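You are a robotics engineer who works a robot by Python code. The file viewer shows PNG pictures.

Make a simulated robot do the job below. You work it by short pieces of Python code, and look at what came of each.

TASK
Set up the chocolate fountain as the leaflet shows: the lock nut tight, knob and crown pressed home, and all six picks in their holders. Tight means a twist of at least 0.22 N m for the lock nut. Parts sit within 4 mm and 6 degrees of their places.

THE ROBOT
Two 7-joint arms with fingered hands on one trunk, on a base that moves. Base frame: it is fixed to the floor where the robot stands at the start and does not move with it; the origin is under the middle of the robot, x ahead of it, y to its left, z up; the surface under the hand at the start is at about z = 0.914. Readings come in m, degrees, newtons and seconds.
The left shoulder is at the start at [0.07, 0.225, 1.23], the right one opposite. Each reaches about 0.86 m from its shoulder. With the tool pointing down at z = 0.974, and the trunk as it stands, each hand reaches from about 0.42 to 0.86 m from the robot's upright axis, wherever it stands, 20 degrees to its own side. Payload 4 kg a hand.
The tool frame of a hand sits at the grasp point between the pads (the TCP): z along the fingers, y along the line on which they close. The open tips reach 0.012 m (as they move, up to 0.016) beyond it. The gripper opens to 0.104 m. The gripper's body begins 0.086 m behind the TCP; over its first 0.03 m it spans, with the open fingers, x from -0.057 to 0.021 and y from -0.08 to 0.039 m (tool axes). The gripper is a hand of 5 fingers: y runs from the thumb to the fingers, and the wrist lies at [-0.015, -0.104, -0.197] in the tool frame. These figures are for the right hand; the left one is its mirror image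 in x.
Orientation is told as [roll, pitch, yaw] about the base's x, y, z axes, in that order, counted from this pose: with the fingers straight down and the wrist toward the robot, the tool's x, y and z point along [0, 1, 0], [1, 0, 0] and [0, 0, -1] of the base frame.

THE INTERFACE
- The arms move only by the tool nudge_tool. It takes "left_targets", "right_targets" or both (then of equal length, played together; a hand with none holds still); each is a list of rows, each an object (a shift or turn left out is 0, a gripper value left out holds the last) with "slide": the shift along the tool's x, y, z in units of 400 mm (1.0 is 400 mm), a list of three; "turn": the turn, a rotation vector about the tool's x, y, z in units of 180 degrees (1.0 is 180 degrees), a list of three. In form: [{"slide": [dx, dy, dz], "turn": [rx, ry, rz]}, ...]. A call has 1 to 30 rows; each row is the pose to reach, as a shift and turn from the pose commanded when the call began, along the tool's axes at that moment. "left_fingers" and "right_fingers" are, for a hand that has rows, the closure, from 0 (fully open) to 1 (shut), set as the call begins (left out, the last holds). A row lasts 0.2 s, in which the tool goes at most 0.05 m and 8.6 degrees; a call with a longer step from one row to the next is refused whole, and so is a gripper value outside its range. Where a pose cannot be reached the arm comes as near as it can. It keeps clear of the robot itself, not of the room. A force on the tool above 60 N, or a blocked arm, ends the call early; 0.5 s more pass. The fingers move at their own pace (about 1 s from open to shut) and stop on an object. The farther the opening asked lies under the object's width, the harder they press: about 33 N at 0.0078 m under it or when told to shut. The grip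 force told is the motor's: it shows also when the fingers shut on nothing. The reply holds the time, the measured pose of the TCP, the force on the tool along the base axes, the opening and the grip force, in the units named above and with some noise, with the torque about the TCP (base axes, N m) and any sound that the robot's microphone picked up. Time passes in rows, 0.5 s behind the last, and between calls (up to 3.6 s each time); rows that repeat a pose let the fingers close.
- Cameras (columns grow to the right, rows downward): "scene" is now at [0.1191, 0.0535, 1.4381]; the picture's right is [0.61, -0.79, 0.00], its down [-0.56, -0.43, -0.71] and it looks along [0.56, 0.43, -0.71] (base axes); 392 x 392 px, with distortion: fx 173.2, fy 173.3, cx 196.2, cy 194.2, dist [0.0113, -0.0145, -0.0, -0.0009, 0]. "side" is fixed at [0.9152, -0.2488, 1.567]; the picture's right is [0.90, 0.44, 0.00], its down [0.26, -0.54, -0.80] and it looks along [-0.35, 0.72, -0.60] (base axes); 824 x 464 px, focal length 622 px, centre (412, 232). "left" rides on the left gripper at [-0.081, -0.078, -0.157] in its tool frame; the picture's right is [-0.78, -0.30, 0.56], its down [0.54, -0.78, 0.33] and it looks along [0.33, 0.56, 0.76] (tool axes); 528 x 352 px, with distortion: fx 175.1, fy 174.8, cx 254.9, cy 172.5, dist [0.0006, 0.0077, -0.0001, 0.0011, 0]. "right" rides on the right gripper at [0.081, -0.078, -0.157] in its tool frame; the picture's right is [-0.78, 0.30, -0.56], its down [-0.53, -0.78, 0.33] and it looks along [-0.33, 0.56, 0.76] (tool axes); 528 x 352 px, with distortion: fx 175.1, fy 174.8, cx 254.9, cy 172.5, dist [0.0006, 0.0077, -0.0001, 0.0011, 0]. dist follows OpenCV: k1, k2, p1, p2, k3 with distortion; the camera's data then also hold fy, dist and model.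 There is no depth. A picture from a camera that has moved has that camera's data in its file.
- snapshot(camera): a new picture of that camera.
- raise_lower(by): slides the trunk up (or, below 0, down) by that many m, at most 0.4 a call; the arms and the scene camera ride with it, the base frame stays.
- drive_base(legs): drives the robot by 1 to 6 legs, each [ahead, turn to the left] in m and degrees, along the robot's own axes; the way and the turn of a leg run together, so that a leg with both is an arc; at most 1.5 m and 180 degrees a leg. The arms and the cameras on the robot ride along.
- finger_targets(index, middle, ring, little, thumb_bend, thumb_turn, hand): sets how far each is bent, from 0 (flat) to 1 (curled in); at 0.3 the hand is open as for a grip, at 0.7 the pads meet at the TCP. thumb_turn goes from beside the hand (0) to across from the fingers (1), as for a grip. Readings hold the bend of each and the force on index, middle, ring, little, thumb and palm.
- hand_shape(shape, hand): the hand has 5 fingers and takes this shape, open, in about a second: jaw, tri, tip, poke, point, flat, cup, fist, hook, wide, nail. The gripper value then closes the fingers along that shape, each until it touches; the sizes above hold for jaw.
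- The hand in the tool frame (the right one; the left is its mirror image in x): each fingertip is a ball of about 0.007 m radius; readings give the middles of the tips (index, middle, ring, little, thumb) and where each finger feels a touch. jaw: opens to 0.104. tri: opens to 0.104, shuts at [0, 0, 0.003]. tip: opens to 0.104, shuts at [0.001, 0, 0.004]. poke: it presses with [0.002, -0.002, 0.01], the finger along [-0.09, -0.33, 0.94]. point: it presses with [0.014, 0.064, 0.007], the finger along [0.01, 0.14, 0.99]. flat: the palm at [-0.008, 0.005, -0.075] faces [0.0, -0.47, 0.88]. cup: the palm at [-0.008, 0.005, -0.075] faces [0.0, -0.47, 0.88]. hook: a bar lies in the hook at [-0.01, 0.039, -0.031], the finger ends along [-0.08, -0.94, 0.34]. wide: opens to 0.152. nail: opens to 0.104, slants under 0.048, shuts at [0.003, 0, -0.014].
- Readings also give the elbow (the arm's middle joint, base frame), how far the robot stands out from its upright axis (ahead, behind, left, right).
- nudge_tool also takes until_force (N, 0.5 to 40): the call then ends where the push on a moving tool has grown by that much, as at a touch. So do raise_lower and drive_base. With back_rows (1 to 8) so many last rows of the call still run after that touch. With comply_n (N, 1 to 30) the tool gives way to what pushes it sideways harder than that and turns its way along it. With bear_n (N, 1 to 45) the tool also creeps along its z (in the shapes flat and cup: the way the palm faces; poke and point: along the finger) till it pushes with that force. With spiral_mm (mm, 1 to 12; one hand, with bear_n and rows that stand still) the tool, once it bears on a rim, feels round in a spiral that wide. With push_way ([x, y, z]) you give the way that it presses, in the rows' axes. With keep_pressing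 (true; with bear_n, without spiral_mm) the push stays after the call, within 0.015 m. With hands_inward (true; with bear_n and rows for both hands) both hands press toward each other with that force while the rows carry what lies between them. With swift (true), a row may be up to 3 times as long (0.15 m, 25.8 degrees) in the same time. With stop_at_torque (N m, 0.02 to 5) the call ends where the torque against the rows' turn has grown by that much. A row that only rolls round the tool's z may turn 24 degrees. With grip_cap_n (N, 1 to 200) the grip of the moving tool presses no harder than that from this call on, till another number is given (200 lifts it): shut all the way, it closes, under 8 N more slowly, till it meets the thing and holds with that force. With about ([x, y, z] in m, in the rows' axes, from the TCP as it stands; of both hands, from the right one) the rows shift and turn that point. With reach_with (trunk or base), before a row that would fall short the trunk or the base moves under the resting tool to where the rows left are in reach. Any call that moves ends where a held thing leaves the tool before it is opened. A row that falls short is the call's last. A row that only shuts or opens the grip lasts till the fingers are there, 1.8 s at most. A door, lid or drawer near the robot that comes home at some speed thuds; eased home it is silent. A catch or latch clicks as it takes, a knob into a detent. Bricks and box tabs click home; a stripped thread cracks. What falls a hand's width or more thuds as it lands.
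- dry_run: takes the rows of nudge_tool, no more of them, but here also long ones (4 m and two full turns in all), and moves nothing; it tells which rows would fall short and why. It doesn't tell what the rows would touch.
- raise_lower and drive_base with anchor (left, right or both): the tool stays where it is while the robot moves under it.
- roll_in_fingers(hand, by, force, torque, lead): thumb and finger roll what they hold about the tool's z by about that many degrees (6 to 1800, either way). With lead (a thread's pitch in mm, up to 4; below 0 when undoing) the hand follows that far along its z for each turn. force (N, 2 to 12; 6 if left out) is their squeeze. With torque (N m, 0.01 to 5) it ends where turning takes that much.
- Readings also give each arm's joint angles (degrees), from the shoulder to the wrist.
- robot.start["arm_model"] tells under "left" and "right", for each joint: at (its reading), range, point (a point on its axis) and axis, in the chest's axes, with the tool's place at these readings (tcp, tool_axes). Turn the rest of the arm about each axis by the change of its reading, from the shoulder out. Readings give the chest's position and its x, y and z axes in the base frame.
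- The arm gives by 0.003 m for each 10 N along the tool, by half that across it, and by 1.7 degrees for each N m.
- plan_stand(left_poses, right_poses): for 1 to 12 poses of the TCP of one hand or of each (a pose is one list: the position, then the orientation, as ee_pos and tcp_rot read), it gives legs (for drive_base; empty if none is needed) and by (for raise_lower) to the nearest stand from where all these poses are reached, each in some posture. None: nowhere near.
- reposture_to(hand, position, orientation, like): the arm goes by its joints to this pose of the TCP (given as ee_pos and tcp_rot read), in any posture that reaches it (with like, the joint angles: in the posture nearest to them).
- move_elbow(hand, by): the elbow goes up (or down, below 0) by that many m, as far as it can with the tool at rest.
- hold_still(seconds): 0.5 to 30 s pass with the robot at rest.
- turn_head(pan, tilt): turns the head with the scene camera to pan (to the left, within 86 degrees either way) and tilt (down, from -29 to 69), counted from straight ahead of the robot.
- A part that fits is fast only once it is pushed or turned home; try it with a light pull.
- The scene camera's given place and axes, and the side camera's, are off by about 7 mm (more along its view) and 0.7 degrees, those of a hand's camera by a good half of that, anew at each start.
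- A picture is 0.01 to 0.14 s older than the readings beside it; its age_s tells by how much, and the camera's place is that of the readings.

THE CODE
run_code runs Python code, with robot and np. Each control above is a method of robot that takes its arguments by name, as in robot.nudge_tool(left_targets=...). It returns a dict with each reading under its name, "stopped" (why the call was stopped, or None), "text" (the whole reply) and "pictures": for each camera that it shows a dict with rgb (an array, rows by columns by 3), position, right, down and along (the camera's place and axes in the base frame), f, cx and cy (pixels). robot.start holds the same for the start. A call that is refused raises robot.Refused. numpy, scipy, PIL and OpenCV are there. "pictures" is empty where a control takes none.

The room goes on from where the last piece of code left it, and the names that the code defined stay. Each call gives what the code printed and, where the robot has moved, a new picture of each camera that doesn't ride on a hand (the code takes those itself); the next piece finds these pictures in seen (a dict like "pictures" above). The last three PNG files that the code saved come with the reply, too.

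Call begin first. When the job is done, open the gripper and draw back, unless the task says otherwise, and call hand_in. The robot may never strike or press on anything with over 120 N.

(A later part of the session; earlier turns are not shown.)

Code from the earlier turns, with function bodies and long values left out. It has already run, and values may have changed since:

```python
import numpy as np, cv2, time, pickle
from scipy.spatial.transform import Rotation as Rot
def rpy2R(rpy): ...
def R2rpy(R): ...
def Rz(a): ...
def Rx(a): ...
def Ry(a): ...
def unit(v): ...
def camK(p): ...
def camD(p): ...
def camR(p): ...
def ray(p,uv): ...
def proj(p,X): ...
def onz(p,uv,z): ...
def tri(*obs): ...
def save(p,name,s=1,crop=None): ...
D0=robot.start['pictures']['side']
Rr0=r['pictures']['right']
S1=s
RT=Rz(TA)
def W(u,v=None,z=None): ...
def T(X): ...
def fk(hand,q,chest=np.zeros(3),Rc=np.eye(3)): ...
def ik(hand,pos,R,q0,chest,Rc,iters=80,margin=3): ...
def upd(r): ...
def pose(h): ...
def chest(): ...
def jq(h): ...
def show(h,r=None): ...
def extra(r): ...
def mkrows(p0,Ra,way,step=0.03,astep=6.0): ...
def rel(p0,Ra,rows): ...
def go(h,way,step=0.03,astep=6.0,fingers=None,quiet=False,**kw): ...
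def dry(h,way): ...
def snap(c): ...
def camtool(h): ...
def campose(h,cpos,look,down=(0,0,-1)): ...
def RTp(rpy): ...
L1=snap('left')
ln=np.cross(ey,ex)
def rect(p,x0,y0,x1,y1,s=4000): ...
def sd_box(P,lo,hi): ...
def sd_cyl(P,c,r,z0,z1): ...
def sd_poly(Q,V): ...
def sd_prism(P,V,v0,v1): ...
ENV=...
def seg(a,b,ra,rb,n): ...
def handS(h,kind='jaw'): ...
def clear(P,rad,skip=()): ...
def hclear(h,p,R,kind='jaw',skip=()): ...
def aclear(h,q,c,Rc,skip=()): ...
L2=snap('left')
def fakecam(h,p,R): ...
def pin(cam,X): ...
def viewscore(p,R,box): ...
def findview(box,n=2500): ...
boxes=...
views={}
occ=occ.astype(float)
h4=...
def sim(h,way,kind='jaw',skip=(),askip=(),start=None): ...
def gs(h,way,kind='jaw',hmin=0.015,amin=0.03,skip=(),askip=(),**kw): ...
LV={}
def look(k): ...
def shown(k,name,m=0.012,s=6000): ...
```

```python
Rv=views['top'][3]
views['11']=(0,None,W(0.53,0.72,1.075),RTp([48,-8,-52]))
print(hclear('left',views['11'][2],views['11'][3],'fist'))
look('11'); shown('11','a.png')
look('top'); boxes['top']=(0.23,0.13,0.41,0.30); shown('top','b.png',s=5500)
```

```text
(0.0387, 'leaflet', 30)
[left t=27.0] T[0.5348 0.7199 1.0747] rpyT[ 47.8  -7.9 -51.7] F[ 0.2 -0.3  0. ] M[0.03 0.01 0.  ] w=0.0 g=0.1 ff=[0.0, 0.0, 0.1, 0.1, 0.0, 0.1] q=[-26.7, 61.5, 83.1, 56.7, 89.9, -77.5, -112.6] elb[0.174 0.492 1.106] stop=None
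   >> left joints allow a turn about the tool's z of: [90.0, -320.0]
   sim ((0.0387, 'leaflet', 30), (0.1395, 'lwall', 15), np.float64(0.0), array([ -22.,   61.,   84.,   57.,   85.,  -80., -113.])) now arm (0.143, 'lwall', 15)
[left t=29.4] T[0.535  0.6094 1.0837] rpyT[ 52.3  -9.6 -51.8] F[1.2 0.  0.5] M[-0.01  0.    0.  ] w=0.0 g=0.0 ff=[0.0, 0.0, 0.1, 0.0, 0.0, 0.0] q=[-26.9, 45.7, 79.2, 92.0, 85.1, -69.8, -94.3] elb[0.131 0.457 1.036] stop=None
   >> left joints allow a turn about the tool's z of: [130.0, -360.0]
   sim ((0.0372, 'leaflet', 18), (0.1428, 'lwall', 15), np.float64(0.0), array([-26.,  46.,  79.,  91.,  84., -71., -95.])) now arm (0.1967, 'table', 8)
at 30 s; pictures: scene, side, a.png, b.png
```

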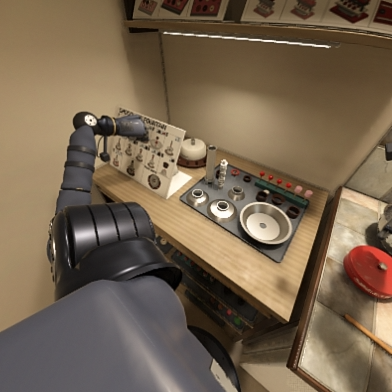

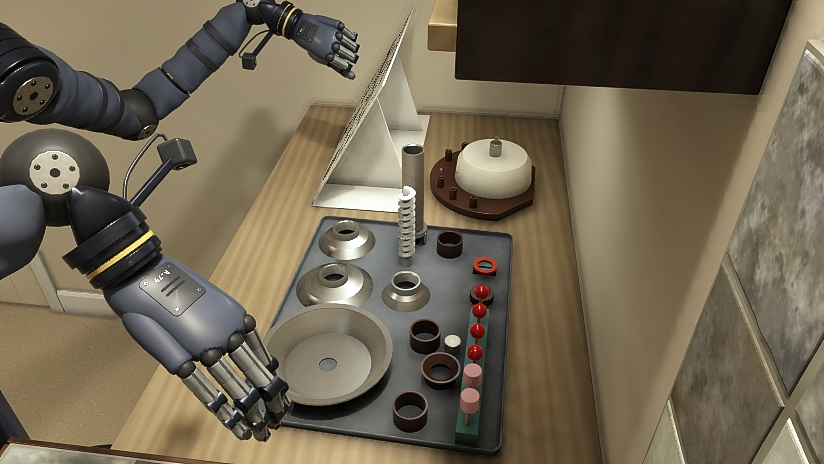

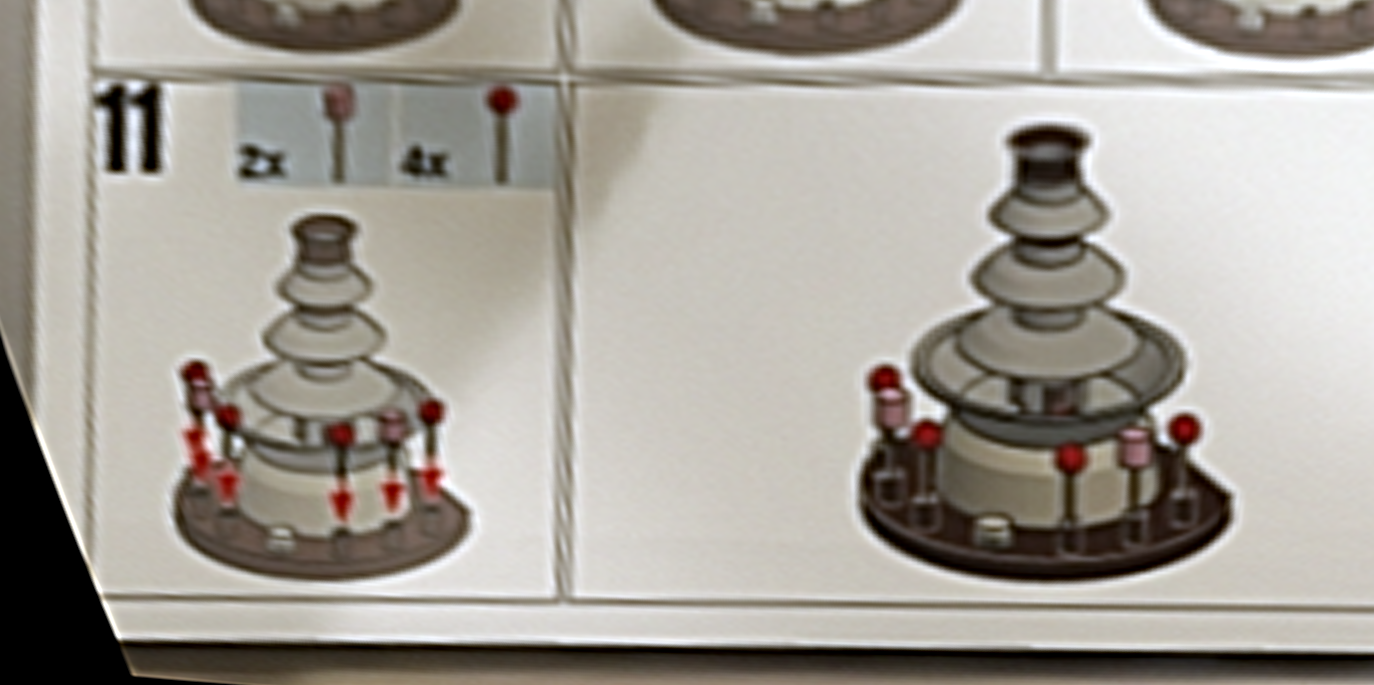

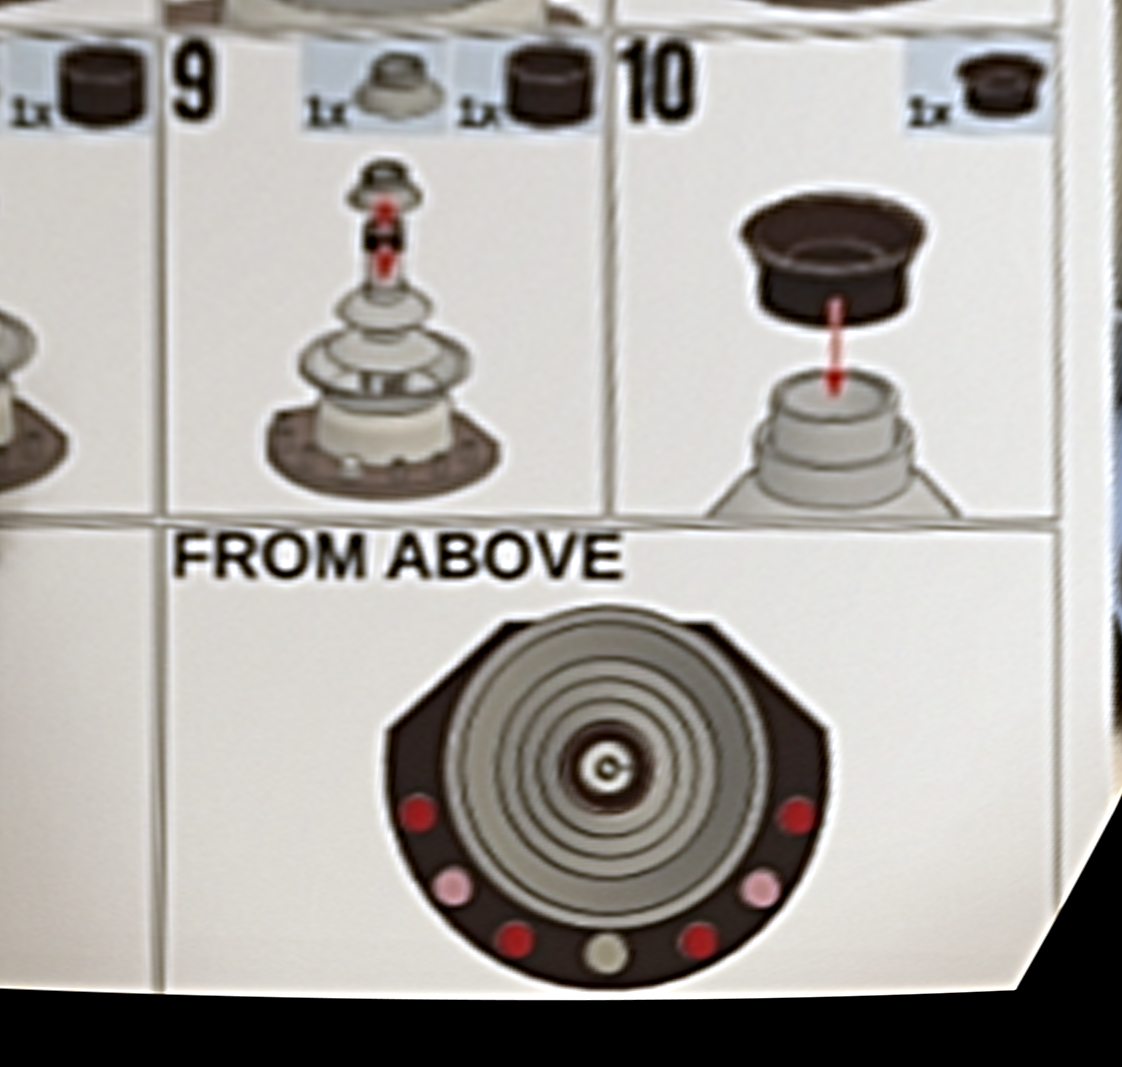

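```python
def settle(s=0.5): return upd(robot.hold_still(seconds=s))
settle()
gs('left',[(W(0.47,0.59,1.12),None),(W(0.42,0.42,1.18),RTp([0,0,-20]))],'fist')
for i in range(6):
    r=settle(); c=snap('left'); p,R=pose('left')
    print(r['time'],r['left_ee_pos'],r['left_tcp_rot'],r['right_ee_pos'],r['right_tcp_rot'],r['robot x, y, heading'],R.T@(c['position']-p))
```

```text
[left t=33.3] T[0.4193 0.4197 1.1792] rpyT[ -0.2   0.2 -20. ] F[0.5 0.2 0.1] M[ 0.01 -0.    0.01] w=0.0 g=0.2 ff=[0.0, 0.0, 0.0, 0.1, 0.1, 0.1] q=[-43.3, 61.2, 97.1, 117.1, 93.8, -106.2, -2.0] elb[0.147 0.503 1.13 ] stop=None
   >> left joints allow a turn about the tool's z of: [70.0, -60.0]
   sim ((0.0528, 'leaflet', 18), (0.202, 'table', 8), np.float64(0.0), array([ -44.,   61.,   98.,  117.,   94., -106.,   -2.])) now arm (0.2683, 'table', 5)
33.8 [0.2598, 0.5337, 1.1792] [-0.2, 0.0, -1.1] [0.6008, 0.0074, 1.1166] [0.1, 0.0, 0.0] [-0.002, -0.0011, -0.1] [-0.0814 -0.0774 -0.1571]
34.3 [0.2597, 0.5338, 1.1792] [-0.2, 0.0, -1.1] [0.6007, 0.0075, 1.1166] [0.1, 0.0, 0.0] [-0.002, -0.0011, -0.1] [-0.0815 -0.0775 -0.157 ]
34.8 [0.2596, 0.5338, 1.1792] [-0.2, 0.0, -1.1] [0.6007, 0.0075, 1.1167] [0.1, 0.0, 0.0] [-0.002, -0.0011, -0.1] [-0.0814 -0.0774 -0.157 ]
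35.4 [0.2596, 0.5338, 1.1792] [-0.2, 0.0, -1.1] [0.6007, 0.0075, 1.1167] [0.1, 0.0, 0.0] [-0.002, -0.0011, -0.1] [-0.0814 -0.0774 -0.157 ]
35.9 [0.2596, 0.5338, 1.1792] [-0.2, 0.0, -1.1] [0.6007, 0.0075, 1.1167] [0.1, 0.0, 0.0] [-0.002, -0.0011, -0.1] [-0.0814 -0.0774 -0.157 ]
36.4 [0.2596, 0.5338, 1.1792] [-0.2, 0.0, -1.1] [0.6007, 0.0075, 1.1167] [0.1, 0.0, 0.0] [-0.002, -0.0011, -0.1] [-0.0814 -0.0774 -0.157 ]
at 36 s; pictures: scene, side
```

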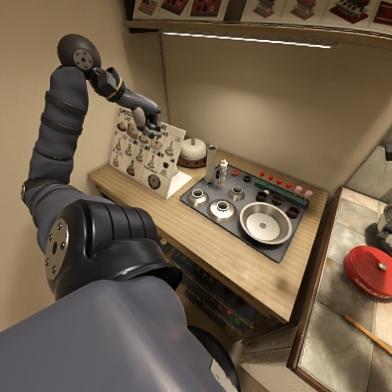

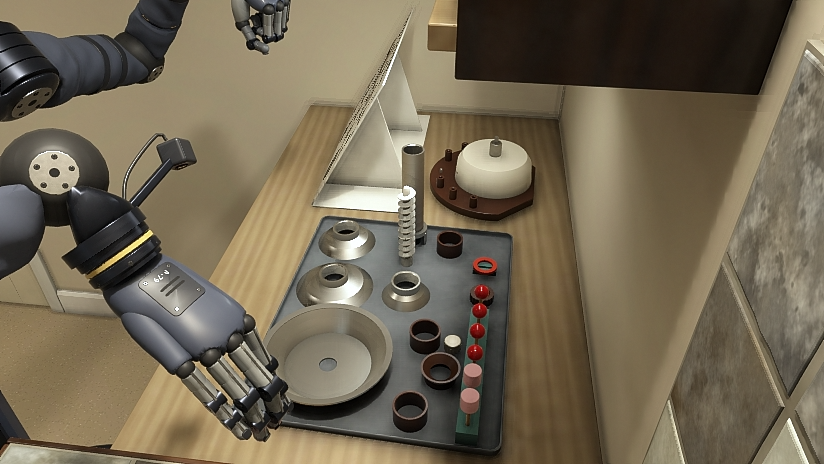

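```python
tw,e=tri((Rr0,(754/2,238/2)),(S1,(1058/3,752/3))); tw=T(tw); print(tw,e)
ENV['towel']=lambda P,tw=tw:sd_cyl(P,tw[:2],0.08,0.9,tw[2]+0.02)
def shot(h):
    settle(); c=snap(h); c['tp'],c['tR']=pose(h); c['hand']=h; return c
CR=[shot('right')]
poses=[((0.50,-0.15,1.10),(0,0,-19)),((0.48,-0.08,1.12),(0,0,10)),((0.45,-0.12,1.10),(20,0,10)),((0.42,-0.2,1.08),(25,10,30)),((0.45,-0.3,1.12),(10,15,45)),((0.47,-0.33,1.10),(-15,10,20)),
((0.50,-0.3,1.10),(-20,-15,0)),((0.50,-0.22,1.15),(-10,-20,-20)),((0.45,-0.28,1.10),(10,0,-45)),((0.42,-0.33,1.10),(10,20,-40)),((0.45,-0.2,1.16),(0,10,-10)),((0.45,-0.05,1.12),(0,0,0))]
for p,a in poses:
    gs('right',(W(p),RTp(a)),quiet=True,hmin=0.03); CR.append(shot('right'))
show('right')
save(np.vstack([np.hstack([c['rgb'] for c in CR[i:i+3]]) for i in range(0,12,3)]),'a.png')
```

```text
[ 0.8795 -0.5841  1.139 ] [0.0024 0.0024]
NOT MOVED ((0.0174, 'cstuff', 33), (0.1789, 'cstuff', 12), np.float64(0.0), array([  73.,   39.,  -61.,  105.,  -85.,   78., -156.]))
Traceback (most recent call last):
  File "code15", line 10, in <module>
    gs('right',(W(p),RTp(a)),quiet=True,hmin=0.03); CR.append(shot('right'))
    ~~^^^^^^^^^^^^^^^^^^^^^^^^^^^^^^^^^^^^^^^^^^^^
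RuntimeError: unsafe path
at 42 s; pictures: scene, side
```

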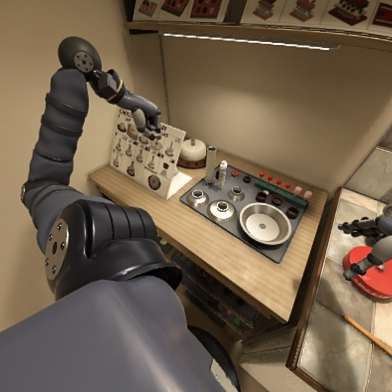

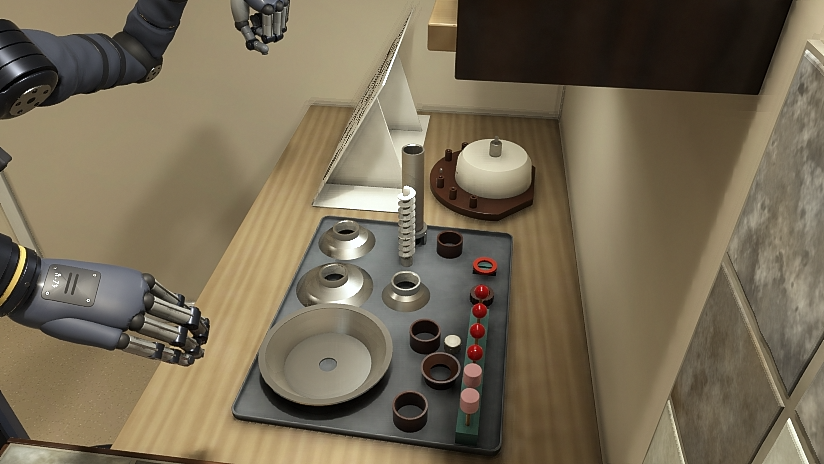

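```python
poses=[((0.42,-0.2,1.12),(25,10,20)),((0.47,-0.28,1.14),(0,10,35)),((0.49,-0.33,1.12),(-15,10,20)),
((0.50,-0.3,1.12),(-20,-15,0)),((0.50,-0.22,1.16),(-10,-20,-20)),((0.45,-0.28,1.12),(10,0,-45)),((0.42,-0.33,1.12),(10,20,-40)),((0.45,-0.2,1.17),(0,10,-10)),((0.45,-0.05,1.12),(0,0,0))]
for p,a in poses:
    try: gs('right',(W(p),RTp(a)),quiet=True,hmin=0.03); CR.append(shot('right'))
    except RuntimeError: pass
show('right'); print(len(CR))
save(np.vstack([np.hstack([c['rgb'] for c in CR[i:i+3]]) for i in range(0,len(CR)//3*3,3)]),'a.png')
```

```text
NOT MOVED ((0.0614, 'cstuff', 33), (0.212, 'counter', 5), np.float64(0.0391), array([  93.,   43.,  -74.,   99.,  -87.,   79., -169.]))
[right t=58.1] T[ 0.4488 -0.0477  1.1188] rpyT[ 0.1  0.  -0.3] F[-0.2 -0.   0. ] M[ 0.01  0.01 -0.01] w=0.1036 g=0.1 ff=[0.1, 0.1, 0.0, 0.0, 0.0, 0.1] q=[96.8, 8.0, -80.7, 109.8, -116.9, 92.3, -98.9] elb[ 0.294 -0.367  1.273] stop=None
12
at 58 s; pictures: scene, side, a.png
```

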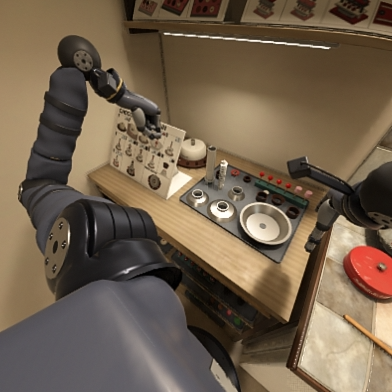

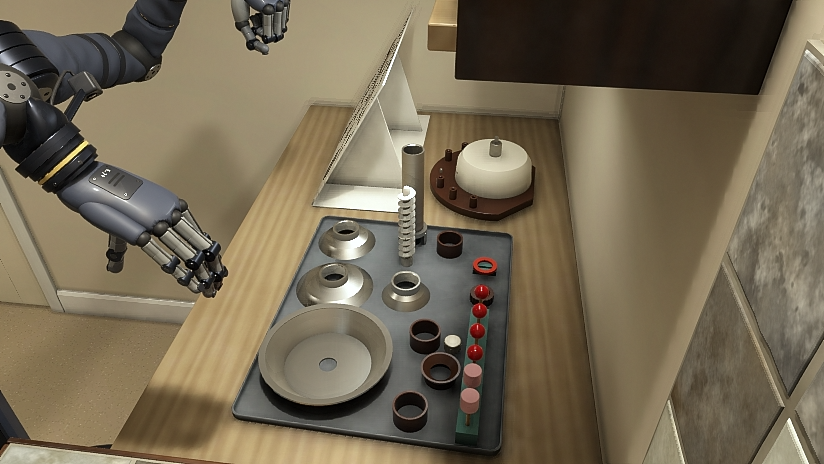

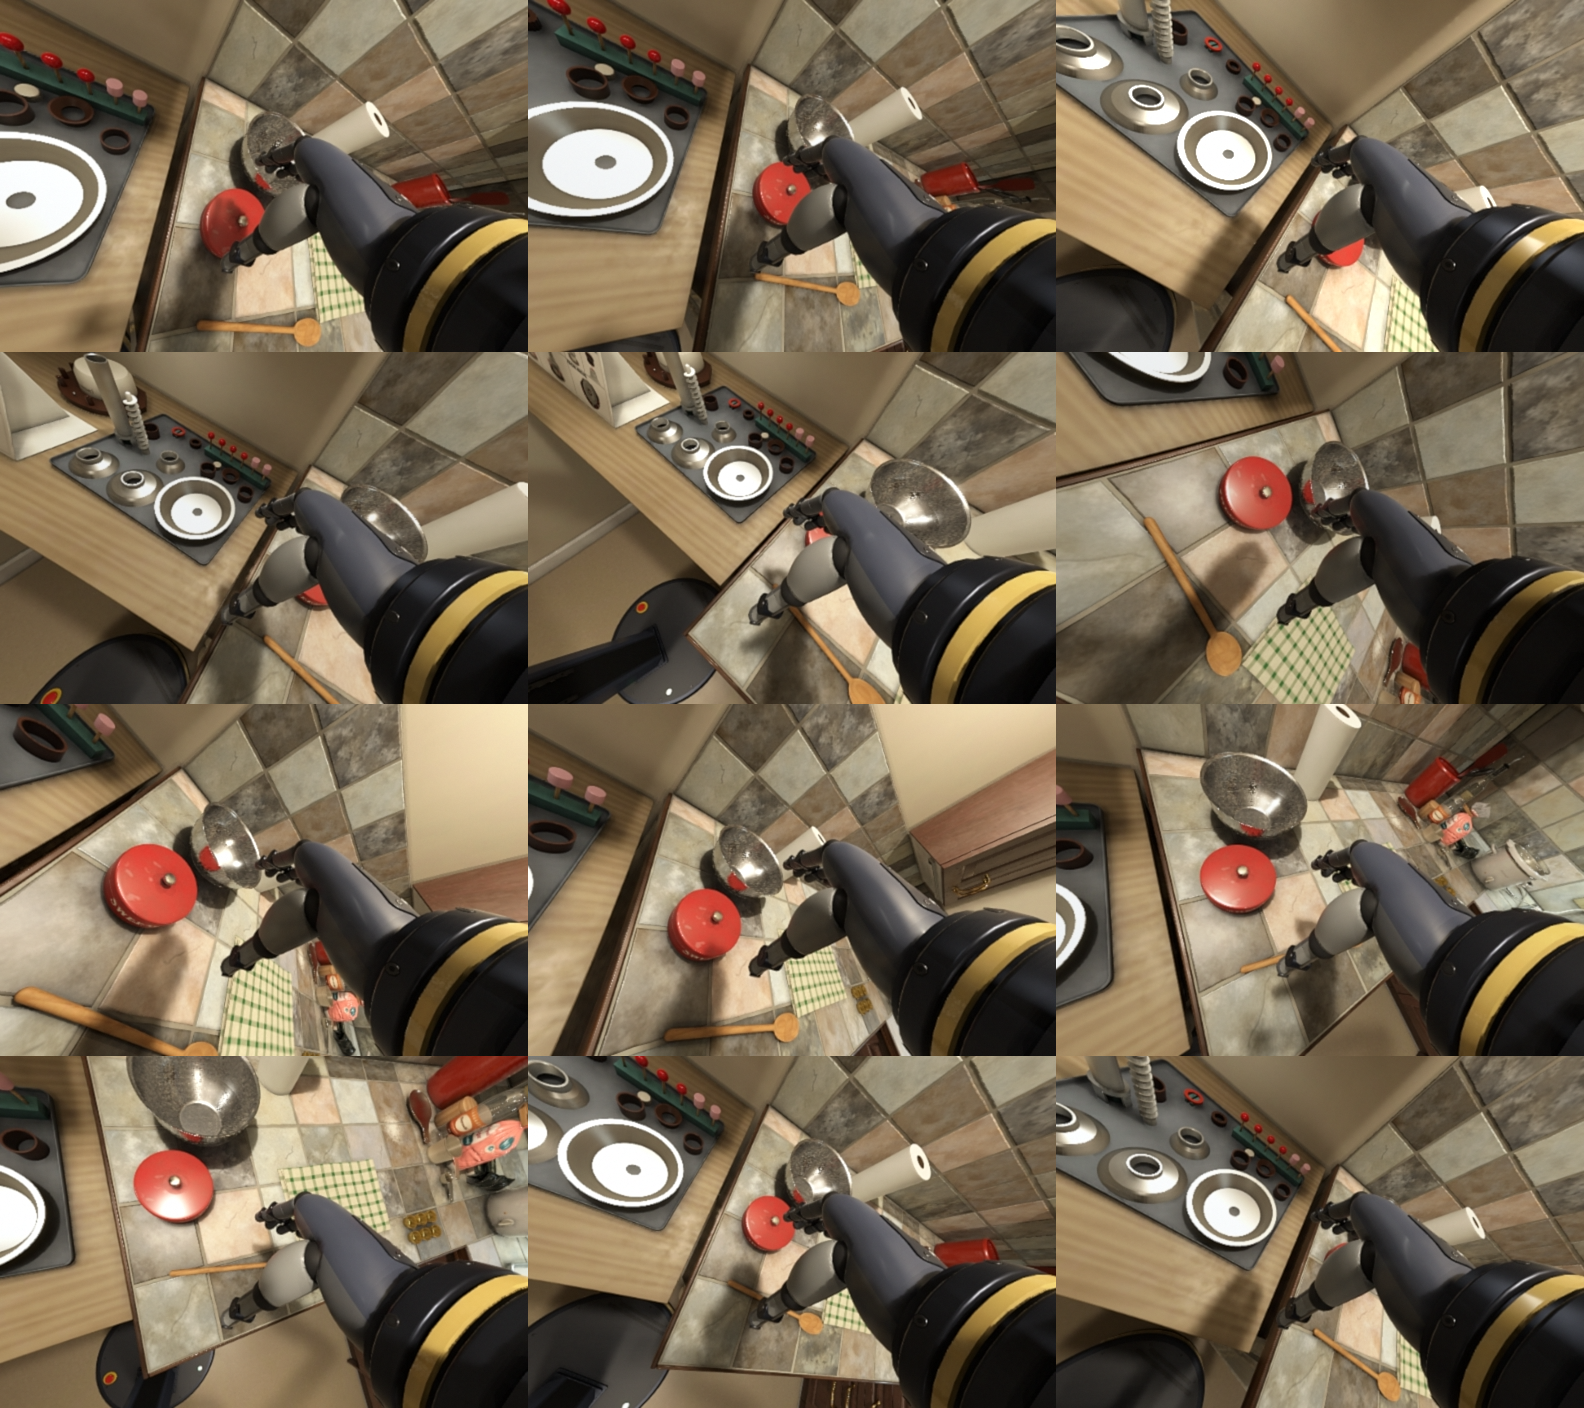

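```python
h5=r'''
from scipy.optimize import least_squares
CAL={'left':np.zeros(6),'right':np.zeros(6),'side':np.zeros(6),'scene':np.zeros(6)}
def corr(c,x):
    M=camR(c); M2=M@Rot.from_rotvec(x[3:6]).as_matrix()
    d=dict(c); d.update(position=np.array(c['position'])+M@x[:3],right=M2[:,0],down=M2[:,1],along=M2[:,2]); return d
def rays(p,uv):
    x=cv2.undistortPoints(np.array(uv,float).reshape(-1,1,2),camK(p),camD(p))[:,0]
    d=np.c_[x,np.ones(len(x))]; return d/np.linalg.norm(d,axis=1,keepdims=True)
def planewarp(c,o,e1,e2,n1,n2,s,mask=None):
    a,b=np.meshgrid(np.arange(n1)/s,np.arange(n2)/s)
    X=(o+a[...,None]*e1+b[...,None]*e2).reshape(-1,3)
    Xc=(X-c['position'])@camR(c); ok=(Xc[:,2]>0.02)&(np.hypot(Xc[:,0],Xc[:,1])<2.1*Xc[:,2])
    x=Xc[:,0]/np.maximum(Xc[:,2],0.02); y=Xc[:,1]/np.maximum(Xc[:,2],0.02); k=camD(c); r2=x*x+y*y; g=1+k[0]*r2+k[1]*r2*r2
    xd=x*g+2*k[2]*x*y+k[3]*(r2+2*x*x); yd=y*g+k[2]*(r2+2*y*y)+2*k[3]*x*y
    uv=np.c_[xd*c['f']+c['cx'],yd*c.get('fy',c['f'])+c['cy']]; uv[~ok]=-100
    uv=uv.reshape(n2,n1,2).astype(np.float32)
    im=cv2.remap(c['rgb'],uv[...,0],uv[...,1],cv2.INTER_CUBIC)
    m=np.ones(c['rgb'].shape[:2],np.uint8) if mask is None else mask
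    return im,cv2.remap(m,uv[...,0],uv[...,1],cv2.INTER_NEAREST),uv
def pmatch(cs,cal,planes,masks,win=25):
    out=[]
    for o,e1,e2,n1,n2,s in planes:
        ws=[]
        for c,x,mk in zip(cs,cal,masks):
            im,m,uv=planewarp(corr(c,x),o,e1,e2,n1,n2,s,mk)
            g=cv2.cvtColor(im,cv2.COLOR_RGB2GRAY).astype(np.float32); g=np.log(g+8)
            g=cv2.GaussianBlur(g,(0,0),1.5)-cv2.GaussianBlur(g,(0,0),7)
            ws.append((np.clip(128+g*350,0,255).astype(np.uint8),cv2.erode(m,np.ones((win+6,win+6),np.uint8),borderValue=0),uv))
        for i in range(len(cs)):
            for j in range(i+1,len(cs)):
                m=ws[i][1]&ws[j][1]
                if m.sum()<500: continue
                p=cv2.goodFeaturesToTrack(ws[i][0],60,0.03,12,mask=m,blockSize=11)
                if p is None: continue
                q,st,_=cv2.calcOpticalFlowPyrLK(ws[i][0],ws[j][0],p,None,winSize=(win,win),maxLevel=1)
                for a,b,k in zip(p[:,0],q[:,0],st[:,0]):
                    if not k or np.linalg.norm(a-b)>12: continue
                    A=cv2.getRectSubPix(ws[i][0],(win,win),tuple(map(float,a))).astype(float); B=cv2.getRectSubPix(ws[j][0],(win,win),tuple(map(float,b))).astype(float)
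                    if not np.corrcoef(A.ravel(),B.ravel())[0,1]>0.9: continue
                    X=lambda t:o+t[0]/s*e1+t[1]/s*e2
                    out.append((i,j,proj(corr(cs[i],cal[i]),X(a))[0],proj(corr(cs[j],cal[j]),X(b))[0]))
    return out
def epires(cs,ms):
    I=np.array([m[0] for m in ms]); J=np.array([m[1] for m in ms])
    da=np.array([rays(cs[m[0]],m[2])[0] for m in ms]); db=np.array([rays(cs[m[1]],m[3])[0] for m in ms])
    def f(cal):
        cc=[corr(c,x) for c,x in zip(cs,cal)]; Ms=np.array([camR(c) for c in cc]); Ps=np.array([c['position'] for c in cc])
        a=np.einsum('nij,nj->ni',Ms[I],da); b=np.einsum('nij,nj->ni',Ms[J],db); t=Ps[J]-Ps[I]
        n=np.cross(a,b); e=(n*t).sum(1)
        return 175*e/np.sqrt((np.cross(t,a)**2).sum(1)+(np.cross(t,b)**2).sum(1))
    return f
'''
open('h5.py','w').write(h5); exec(h5)
mR=np.ones((352,528),np.uint8)
cv2.fillPoly(mR,[np.array([(248,150),(300,130),(360,160),(410,203),(528,200),(528,352),(365,352),(355,290),(315,242),(225,282),(212,262),(262,205),(290,185),(255,182)],np.int32)],0)
planes=[(W(0.25,-0.12,0.914),W(1,0,0),W(0,-1,0),500,500,700),(W(0.965,-0.13,0.92),W(0,-1,0),W(0,0,1),400,280,550),(W(0.35,0.4,0.87),W(1,0,0),W(0,-1,0),430,360,700)]
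x=np.zeros(6)
for it in range(2):
    ms=pmatch(CR,[x]*len(CR),planes,[mR]*len(CR)); f=epires(CR,ms)
    sol=least_squares(lambda x:f([x]*len(CR)),x,loss='cauchy',f_scale=0.2,x_scale=0.01); x=sol.x
    print(len(ms),np.median(np.abs(f([np.zeros(6)]*len(CR)))),np.median(np.abs(sol.fun)),x[:3]*1000,np.degrees(x[3:]))
    print('sd',np.sqrt(np.diag(np.linalg.inv(sol.jac.T@sol.jac)))*0.2*np.r_[[1000]*3,[57.3]*3])
xR=x
```

```text
3226 0.3147668004089764 0.17297749045682997 [1.6509 3.0564 2.6412] [0.0624 0.3162 0.2515]
sd [0.1908 0.2068 0.1274 0.0196 0.0184 0.0139]
3186 0.3101318923443772 0.17217755845084748 [1.5885 2.9522 2.7094] [0.0601 0.3205 0.2583]
sd [0.1943 0.2072 0.127  0.0198 0.0185 0.0142]
at 58 s; pictures: none, as the robot has not moved
```

```python
N=len(CR)
def f2(z):
    x=z[:6]; d=z[6:].reshape(N,6)
    return np.r_[f([x+d[i] for i in range(N)]), (d/np.r_[[0.001]*3,[0.003]*3]).ravel()*0.15]
sol=least_squares(f2,np.r_[xR,np.zeros(6*N)],loss='cauchy',f_scale=0.2,x_scale=0.01)
print(np.median(np.abs(sol.fun[:len(ms)])),sol.x[:3]*1000,np.degrees(sol.x[3:6])); print((sol.x[6:].reshape(N,6)*np.r_[[1000]*3,[57.3]*3]).round(2))
def withK(c,k):
    d=dict(c); d['f']=c['f']+k[0]; d['fy']=c['fy']+k[1]; d['cx']=c['cx']+k[2]; d['cy']=c['cy']+k[3]; d['dist']=np.array(c['dist'])+np.r_[k[4:6]*0.01,0,0,0]; return d
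sub=ms[::3]
def f3(z): return epires([withK(c,z[6:]) for c in CR],sub)([z[:6]]*N)
sol=least_squares(f3,np.r_[xR,np.zeros(6)],loss='cauchy',f_scale=0.2,x_scale=np.r_[[0.01]*6,[1]*6],diff_step=None)
print(np.median(np.abs(sol.fun)),sol.x[:3]*1000,np.degrees(sol.x[3:6]),sol.x[6:])
```

```text
0.048464783720684426 [2.4992 2.9938 1.8462] [0.1704 0.1613 0.1361]
[[-0.39  0.04  0.38  0.1  -0.06 -0.02]
 [ 0.09  0.97  0.18 -0.05 -0.08 -0.02]
 [ 0.32  0.53  0.8   0.01  0.06 -0.06]
 [ 1.06 -0.19 -0.06 -0.07 -0.14  0.09]
 [-0.35 -0.36 -0.24  0.06  0.05 -0.11]
 [ 0.34  0.49 -0.46 -0.    0.03 -0.01]
 [-0.48 -0.54  0.03 -0.09  0.03  0.05]
 [ 0.03 -0.65 -0.92  0.02  0.01  0.02]
 [-0.33 -0.73  0.11 -0.01 -0.   -0.08]
 [ 0.26  1.03  0.83  0.08  0.07  0.13]
 [ 0.09 -0.16 -0.11 -0.06  0.02 -0.06]
 [-0.33  0.01 -0.46  0.   -0.03  0.09]]
0.155040803448853 [-0.9245  2.3815  0.4718] [0.1316 0.377  0.2409] [ 0.5715  0.5288 -0.8388 -0.3833  0.3963 -0.0934]
at 58 s; pictures: none, as the robot has not moved
```

```python
CAL['right']=np.r_[np.array([2.5,3.0,1.85])/1000,np.radians([0.17,0.16,0.136])]
def shot(h,n=2):
    settle(); cs=[snap(h) for i in range(n)]; c=dict(cs[0]); c['rgb']=np.mean([x['rgb'] for x in cs],0).round().astype(np.uint8)
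    raw=c; c=corr(c,CAL[h]); c['raw']=raw; c['hand']=h
    if h in('left','right'): c['tp'],c['tR']=pose(h)
    return c
TR=[]
for p,a in [((0.62,-0.05,1.03),(0,0,10)),((0.74,-0.07,1.03),(0,0,30)),((0.74,0.05,1.03),(0,0,20)),((0.58,0.07,1.03),(0,0,20))]:
    try: gs('right',[(W(p)+[0,0,0.04],RTp(a)),(W(p),RTp(a))],quiet=True,hmin=0.02,skip=('cstuff',)); TR.append(shot('right'))
    except RuntimeError: pass
show('right')
save(np.vstack([np.hstack([c['rgb'] for c in TR[i:i+2]]) for i in range(0,len(TR)//2*2,2)]),'a.png',1.6)
```

```text
NOT MOVED ((0.069, 'tray', 21), (0.1338, 'shelf', 15), np.float64(0.0887), array([  95.,   -9., -106.,   37.,  -84.,   42., -169.]))
NOT MOVED ((0.069, 'tray', 21), (0.138, 'cstuff', 12), np.float64(0.0918), array([  91.,  -20., -102.,   31.,  -93.,   46., -156.]))
[right t=63.0] T[0.5787 0.0709 1.0308] rpyT[-0.1 -0.3 20.2] F[ 0.   0.9 -0.3] M[-0.    0.05  0.01] w=0.1036 g=0.1 ff=[0.0, 0.1, 0.0, 0.1, 0.0, 0.0] q=[89.7, -14.0, -90.8, 67.4, -117.3, 62.7, -130.8] elb[ 0.323 -0.244  1.233] stop=None
at 63 s; pictures: scene, side, a.png
```

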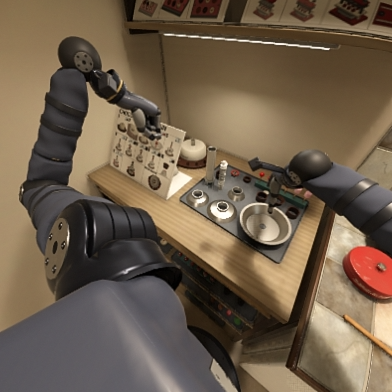

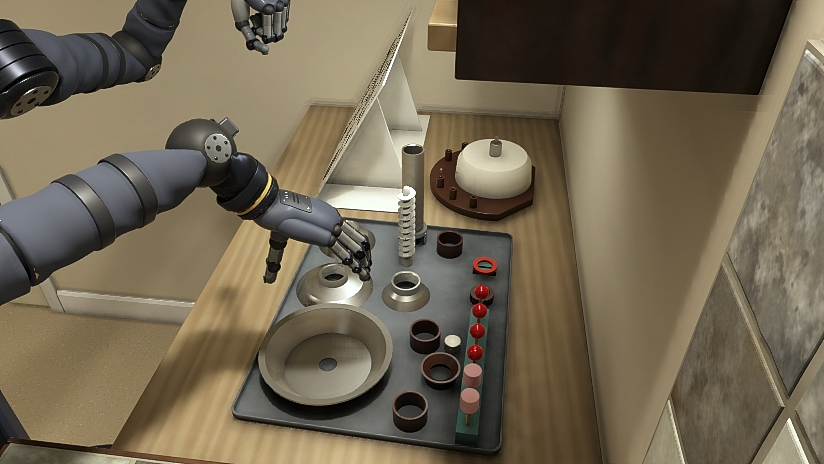

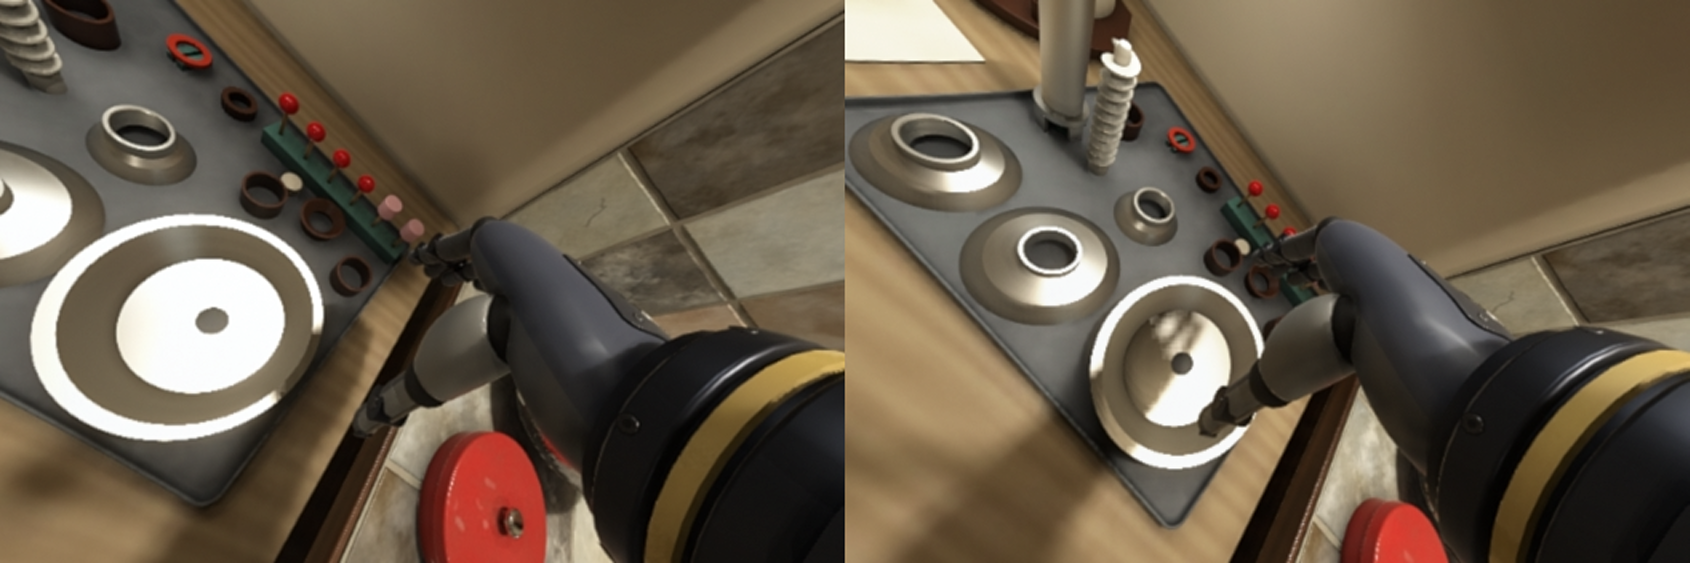

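```python
gs('right',(W(0.56,0.0,1.12),RTp([0,0,0])),quiet=True)
def grip(h,v,n=1,**kw):
    r=upd(robot.nudge_tool(**{h+'_targets':[{'slide':[0,0,0]}]*n,h+'_fingers':v},**kw)); return r
ims=[];ims2=[]
for sh in ('tip','tri','nail'):
    upd(robot.hand_shape(shape=sh,hand='right'))
    for v in (0,0.5,0.75,1.0):
        r=grip('right',v,3); print(sh,v,r['right_width'],r['right_bend'],np.round(np.array(r['right_fingertips'])*1000).astype(int).tolist())
        if v in(0,0.75):
            ims.append(snap('side')['rgb'][90:330,120:420]); ims2.append(snap('right')['rgb'][80:320,150:450])
    grip('right',0)
save(np.vstack([np.hstack(ims[0::2]),np.hstack(ims[1::2])]),'a.png',1.8); save(np.vstack([np.hstack(ims2[0::2]),np.hstack(ims2[1::2])]),'b.png',1.8)
```

```text
tip 0 0.0989 [0.31, 0.93, 0.95, 0.96, 0.3, 0.97] [[0, 58, 2], [-9, -3, -47], [-25, -8, -55], [-37, -8, -63], [1, -60, 2]]
tip 0.5 0.0504 [0.5, 0.93, 0.95, 0.96, 0.52, 1.0] [[0, 33, 4], [-9, -4, -47], [-25, -7, -55], [-35, -8, -62], [0, -34, 3]]
tip 0.75 0.0231 [0.59, 0.93, 0.95, 0.96, 0.61, 1.0] [[0, 20, 4], [-9, -4, -47], [-25, -7, -55], [-37, -8, -62], [1, -21, 3]]
tip 1.0 0.0 [0.76, 0.96, 0.99, 1.0, 0.72, 1.0] [[5, -13, -3], [-9, -2, -53], [-24, -7, -61], [-35, -8, -68], [-8, 8, -3]]
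tri 0 0.104 [0.3, 0.3, 0.95, 0.96, 0.3, 0.97] [[9, 58, 3], [-9, 59, 4], [-25, -7, -55], [-35, -8, -61], [0, -60, 2]]
tri 0.5 0.0517 [0.5, 0.5, 0.95, 0.96, 0.5, 1.0] [[9, 33, 4], [-9, 33, 4], [-25, -7, -54], [-36, -8, -61], [0, -34, 2]]
tri 0.75 0.0248 [0.6, 0.61, 0.95, 0.96, 0.61, 1.0] [[9, 20, 4], [-9, 20, 4], [-25, -8, -56], [-36, -8, -62], [0, -21, 3]]
tri 1.0 0.0001 [0.71, 0.72, 0.99, 1.0, 0.71, 1.0] [[9, 3, 3], [-10, 2, 2], [-25, -6, -62], [-36, -8, -67], [1, 3, -1]]
nail 0 0.0978 [0.3, 0.93, 0.95, 0.96, 0.34, 0.97] [[0, 58, 2], [-9, -3, -47], [-25, -7, -55], [-36, -8, -61], [0, -60, 1]]
nail 0.5 0.0521 [0.57, 0.93, 0.95, 0.96, 0.38, 1.0] [[1, 32, -9], [-7, -4, -47], [-25, -8, -56], [-37, -8, -62], [0, -33, -12]]
nail 0.75 0.0265 [0.71, 0.93, 0.95, 0.96, 0.5, 1.0] [[2, 21, -14], [-9, -4, -48], [-25, -7, -55], [-37, -8, -62], [2, -21, -14]]
nail 1.0 0.0 [0.77, 0.95, 0.97, 0.98, 0.52, 1.0] [[5, 3, -14], [-9, -5, -50], [-24, -8, -58], [-36, -8, -65], [1, -6, -16]]
at 97 s; pictures: scene, side, a.png, b.png
```

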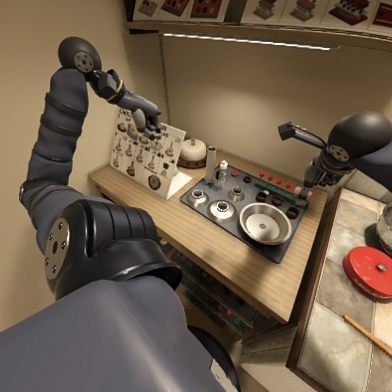

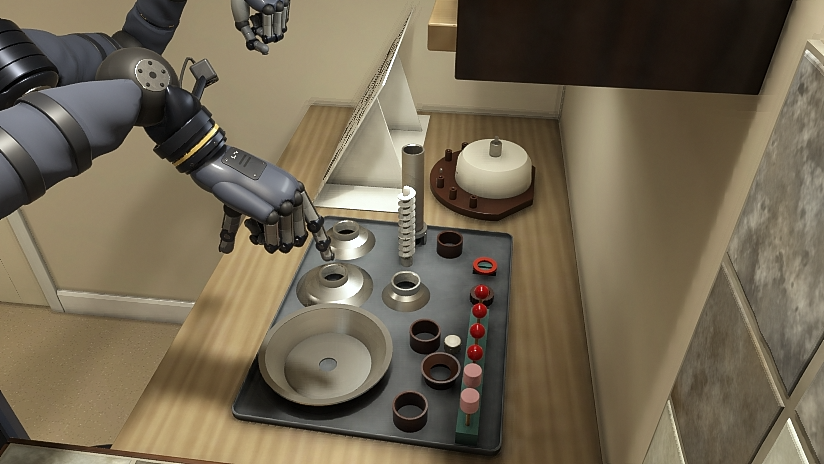

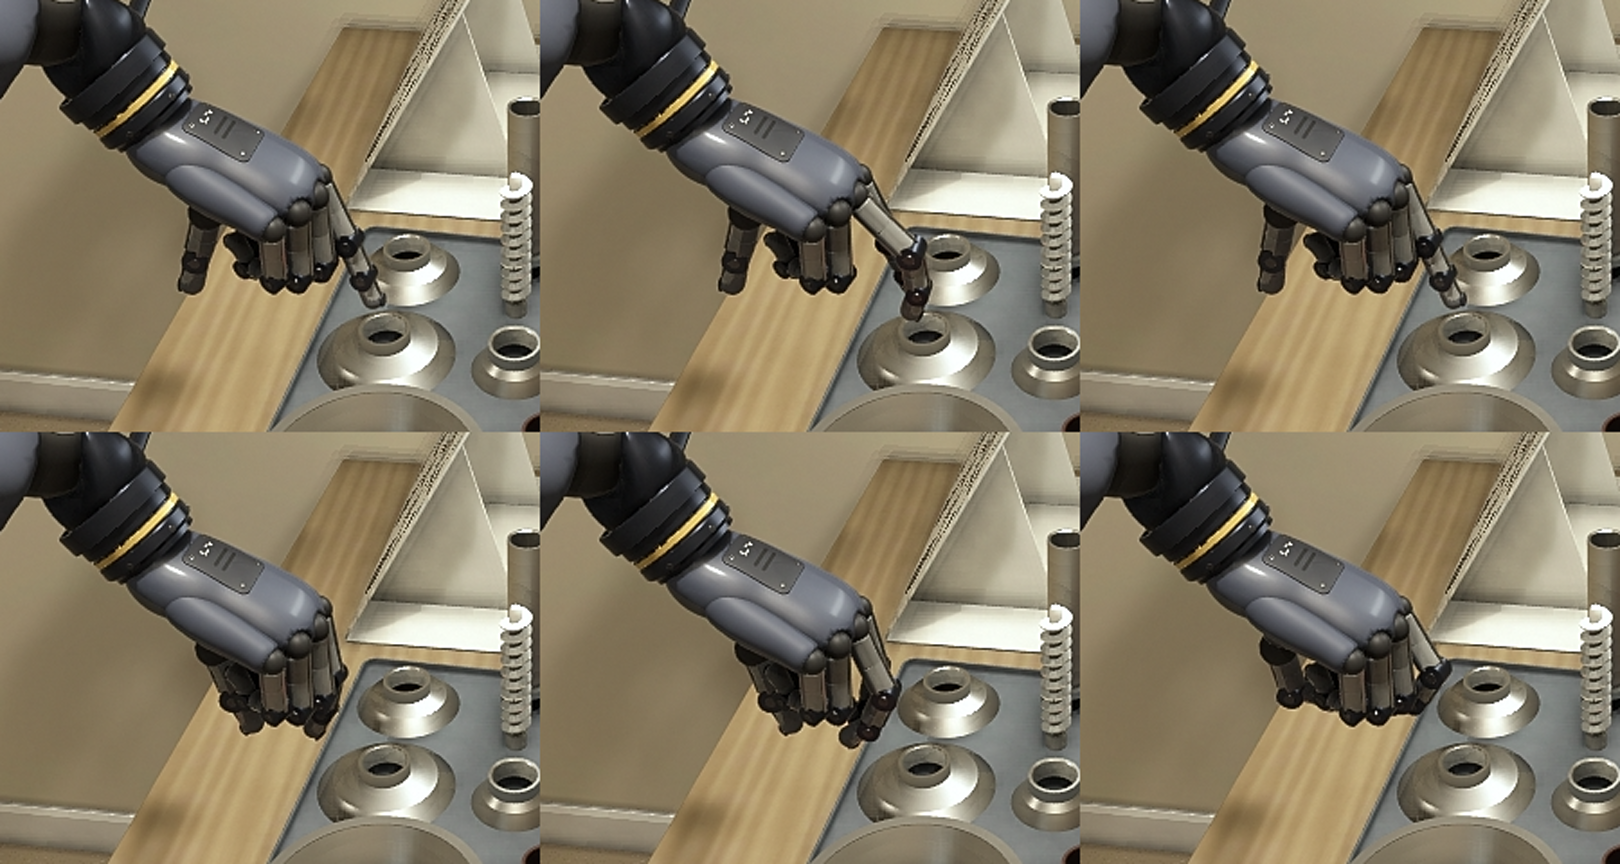

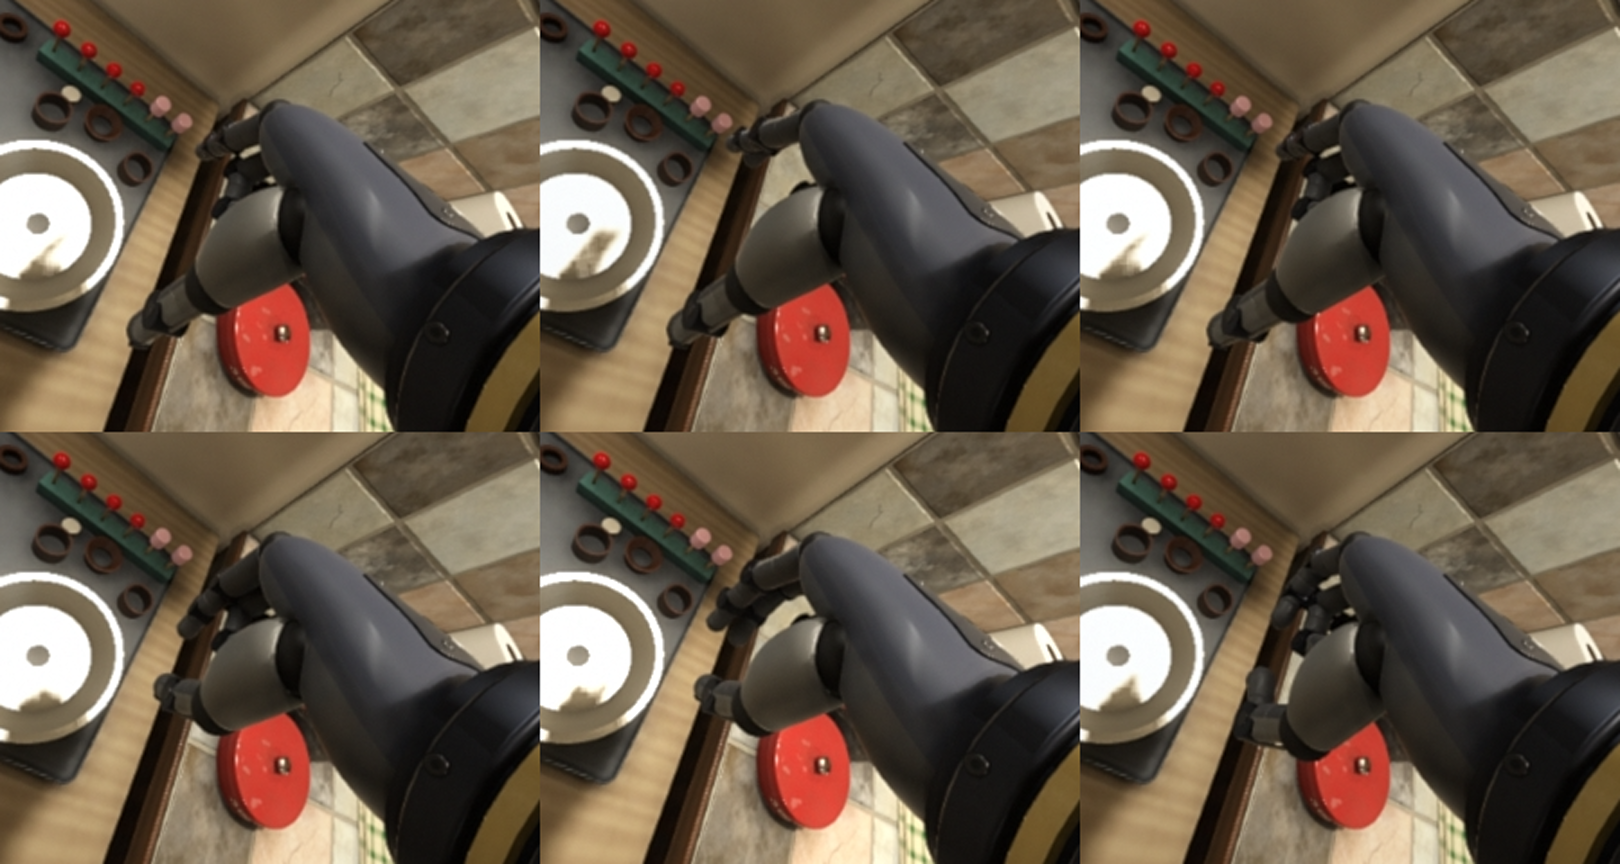

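```python
for n,a,b in [('tray1',(1372,765),(787,570)),('tray2',(1378,722),(790,535)),('tray3',(1355,820),(805,595)),('tray4',(1315,905),(798,634))]:
    X,e=tri((L1,np.array(a)/3),(L2,np.array(b)/2)); print(n,T(X),e)
grip('right',0); upd(robot.hand_shape(shape='tip',hand='right'))
gs('left',(W(0.30,0.45,1.10),RTp([10,35,-20])),'fist')
c=shot('left'); save(c,'a.png',2.5); LU=c
```

```text
tray1 [0.3681 0.4055 0.5588] [0.0012 0.0012]
tray2 [0.3914 0.3647 0.5561] [0.0056 0.0056]
tray3 [0.373  0.375  0.3418] [0.0013 0.0013]
tray4 [0.3746 0.3972 0.0293] [0.0027 0.0027]
NOT MOVED ((0.1623, 'leaflet', 30), (0.2761, 'table', 5), np.float64(0.0381), array([ -63.,   48.,   94.,  131.,   84., -112.,  -11.]))
Traceback (most recent call last):
  File "code21", line 5, in <module>
    gs('left',(W(0.30,0.45,1.10),RTp([10,35,-20])),'fist')
    ~~^^^^^^^^^^^^^^^^^^^^^^^^^^^^^^^^^^^^^^^^^^^^^^^^^^^^
RuntimeError: unsafe path
at 101 s; pictures: scene, side
```

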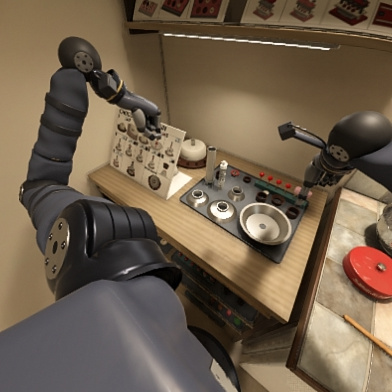

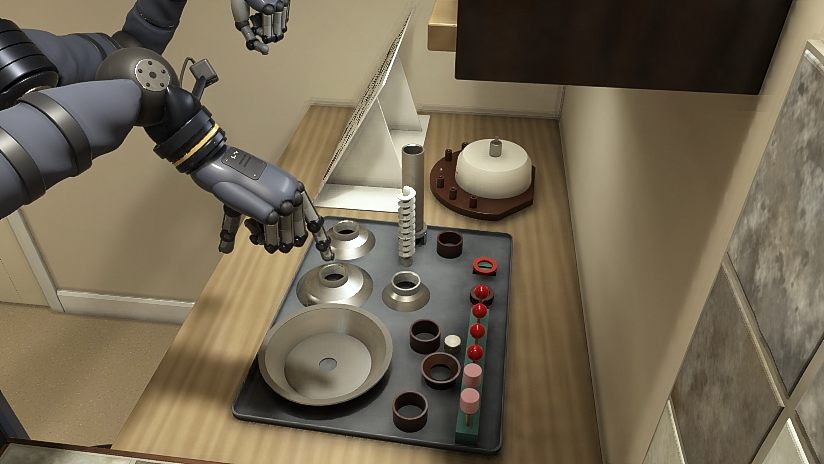

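```python
def avg(cam,n=6):
    cs=[snap(cam) for i in range(n)]; c=dict(cs[0]); c['rgb']=np.mean([x['rgb'] for x in cs],0).round().astype(np.uint8); return c
D1=avg('side')
save(D1,'a.png',9,(420,125,550,230)); save(D1,'b.png',5,(250,130,530,460))
for n,uv in dict(h1=(946,396),h2=(905,378),h3=(880,356),pin=(882,339),h4=(897,302),h5=(929,289)).items(): print(n,T(onz(D0,np.array(uv)/2,0.905)))
print(T(onz(D0,(991/2,309/2),0.955)))
```

```text
h1 [0.778  0.4624 0.905 ]
h2 [0.737 0.489 0.905]
h3 [0.7092 0.5262 0.905 ]
pin [0.7084 0.5591 0.905 ]
h4 [0.7178 0.6369 0.905 ]
h5 [0.7502 0.6696 0.905 ]
[0.8153 0.5461 0.955 ]
at 103 s; pictures: a.png, b.png
```

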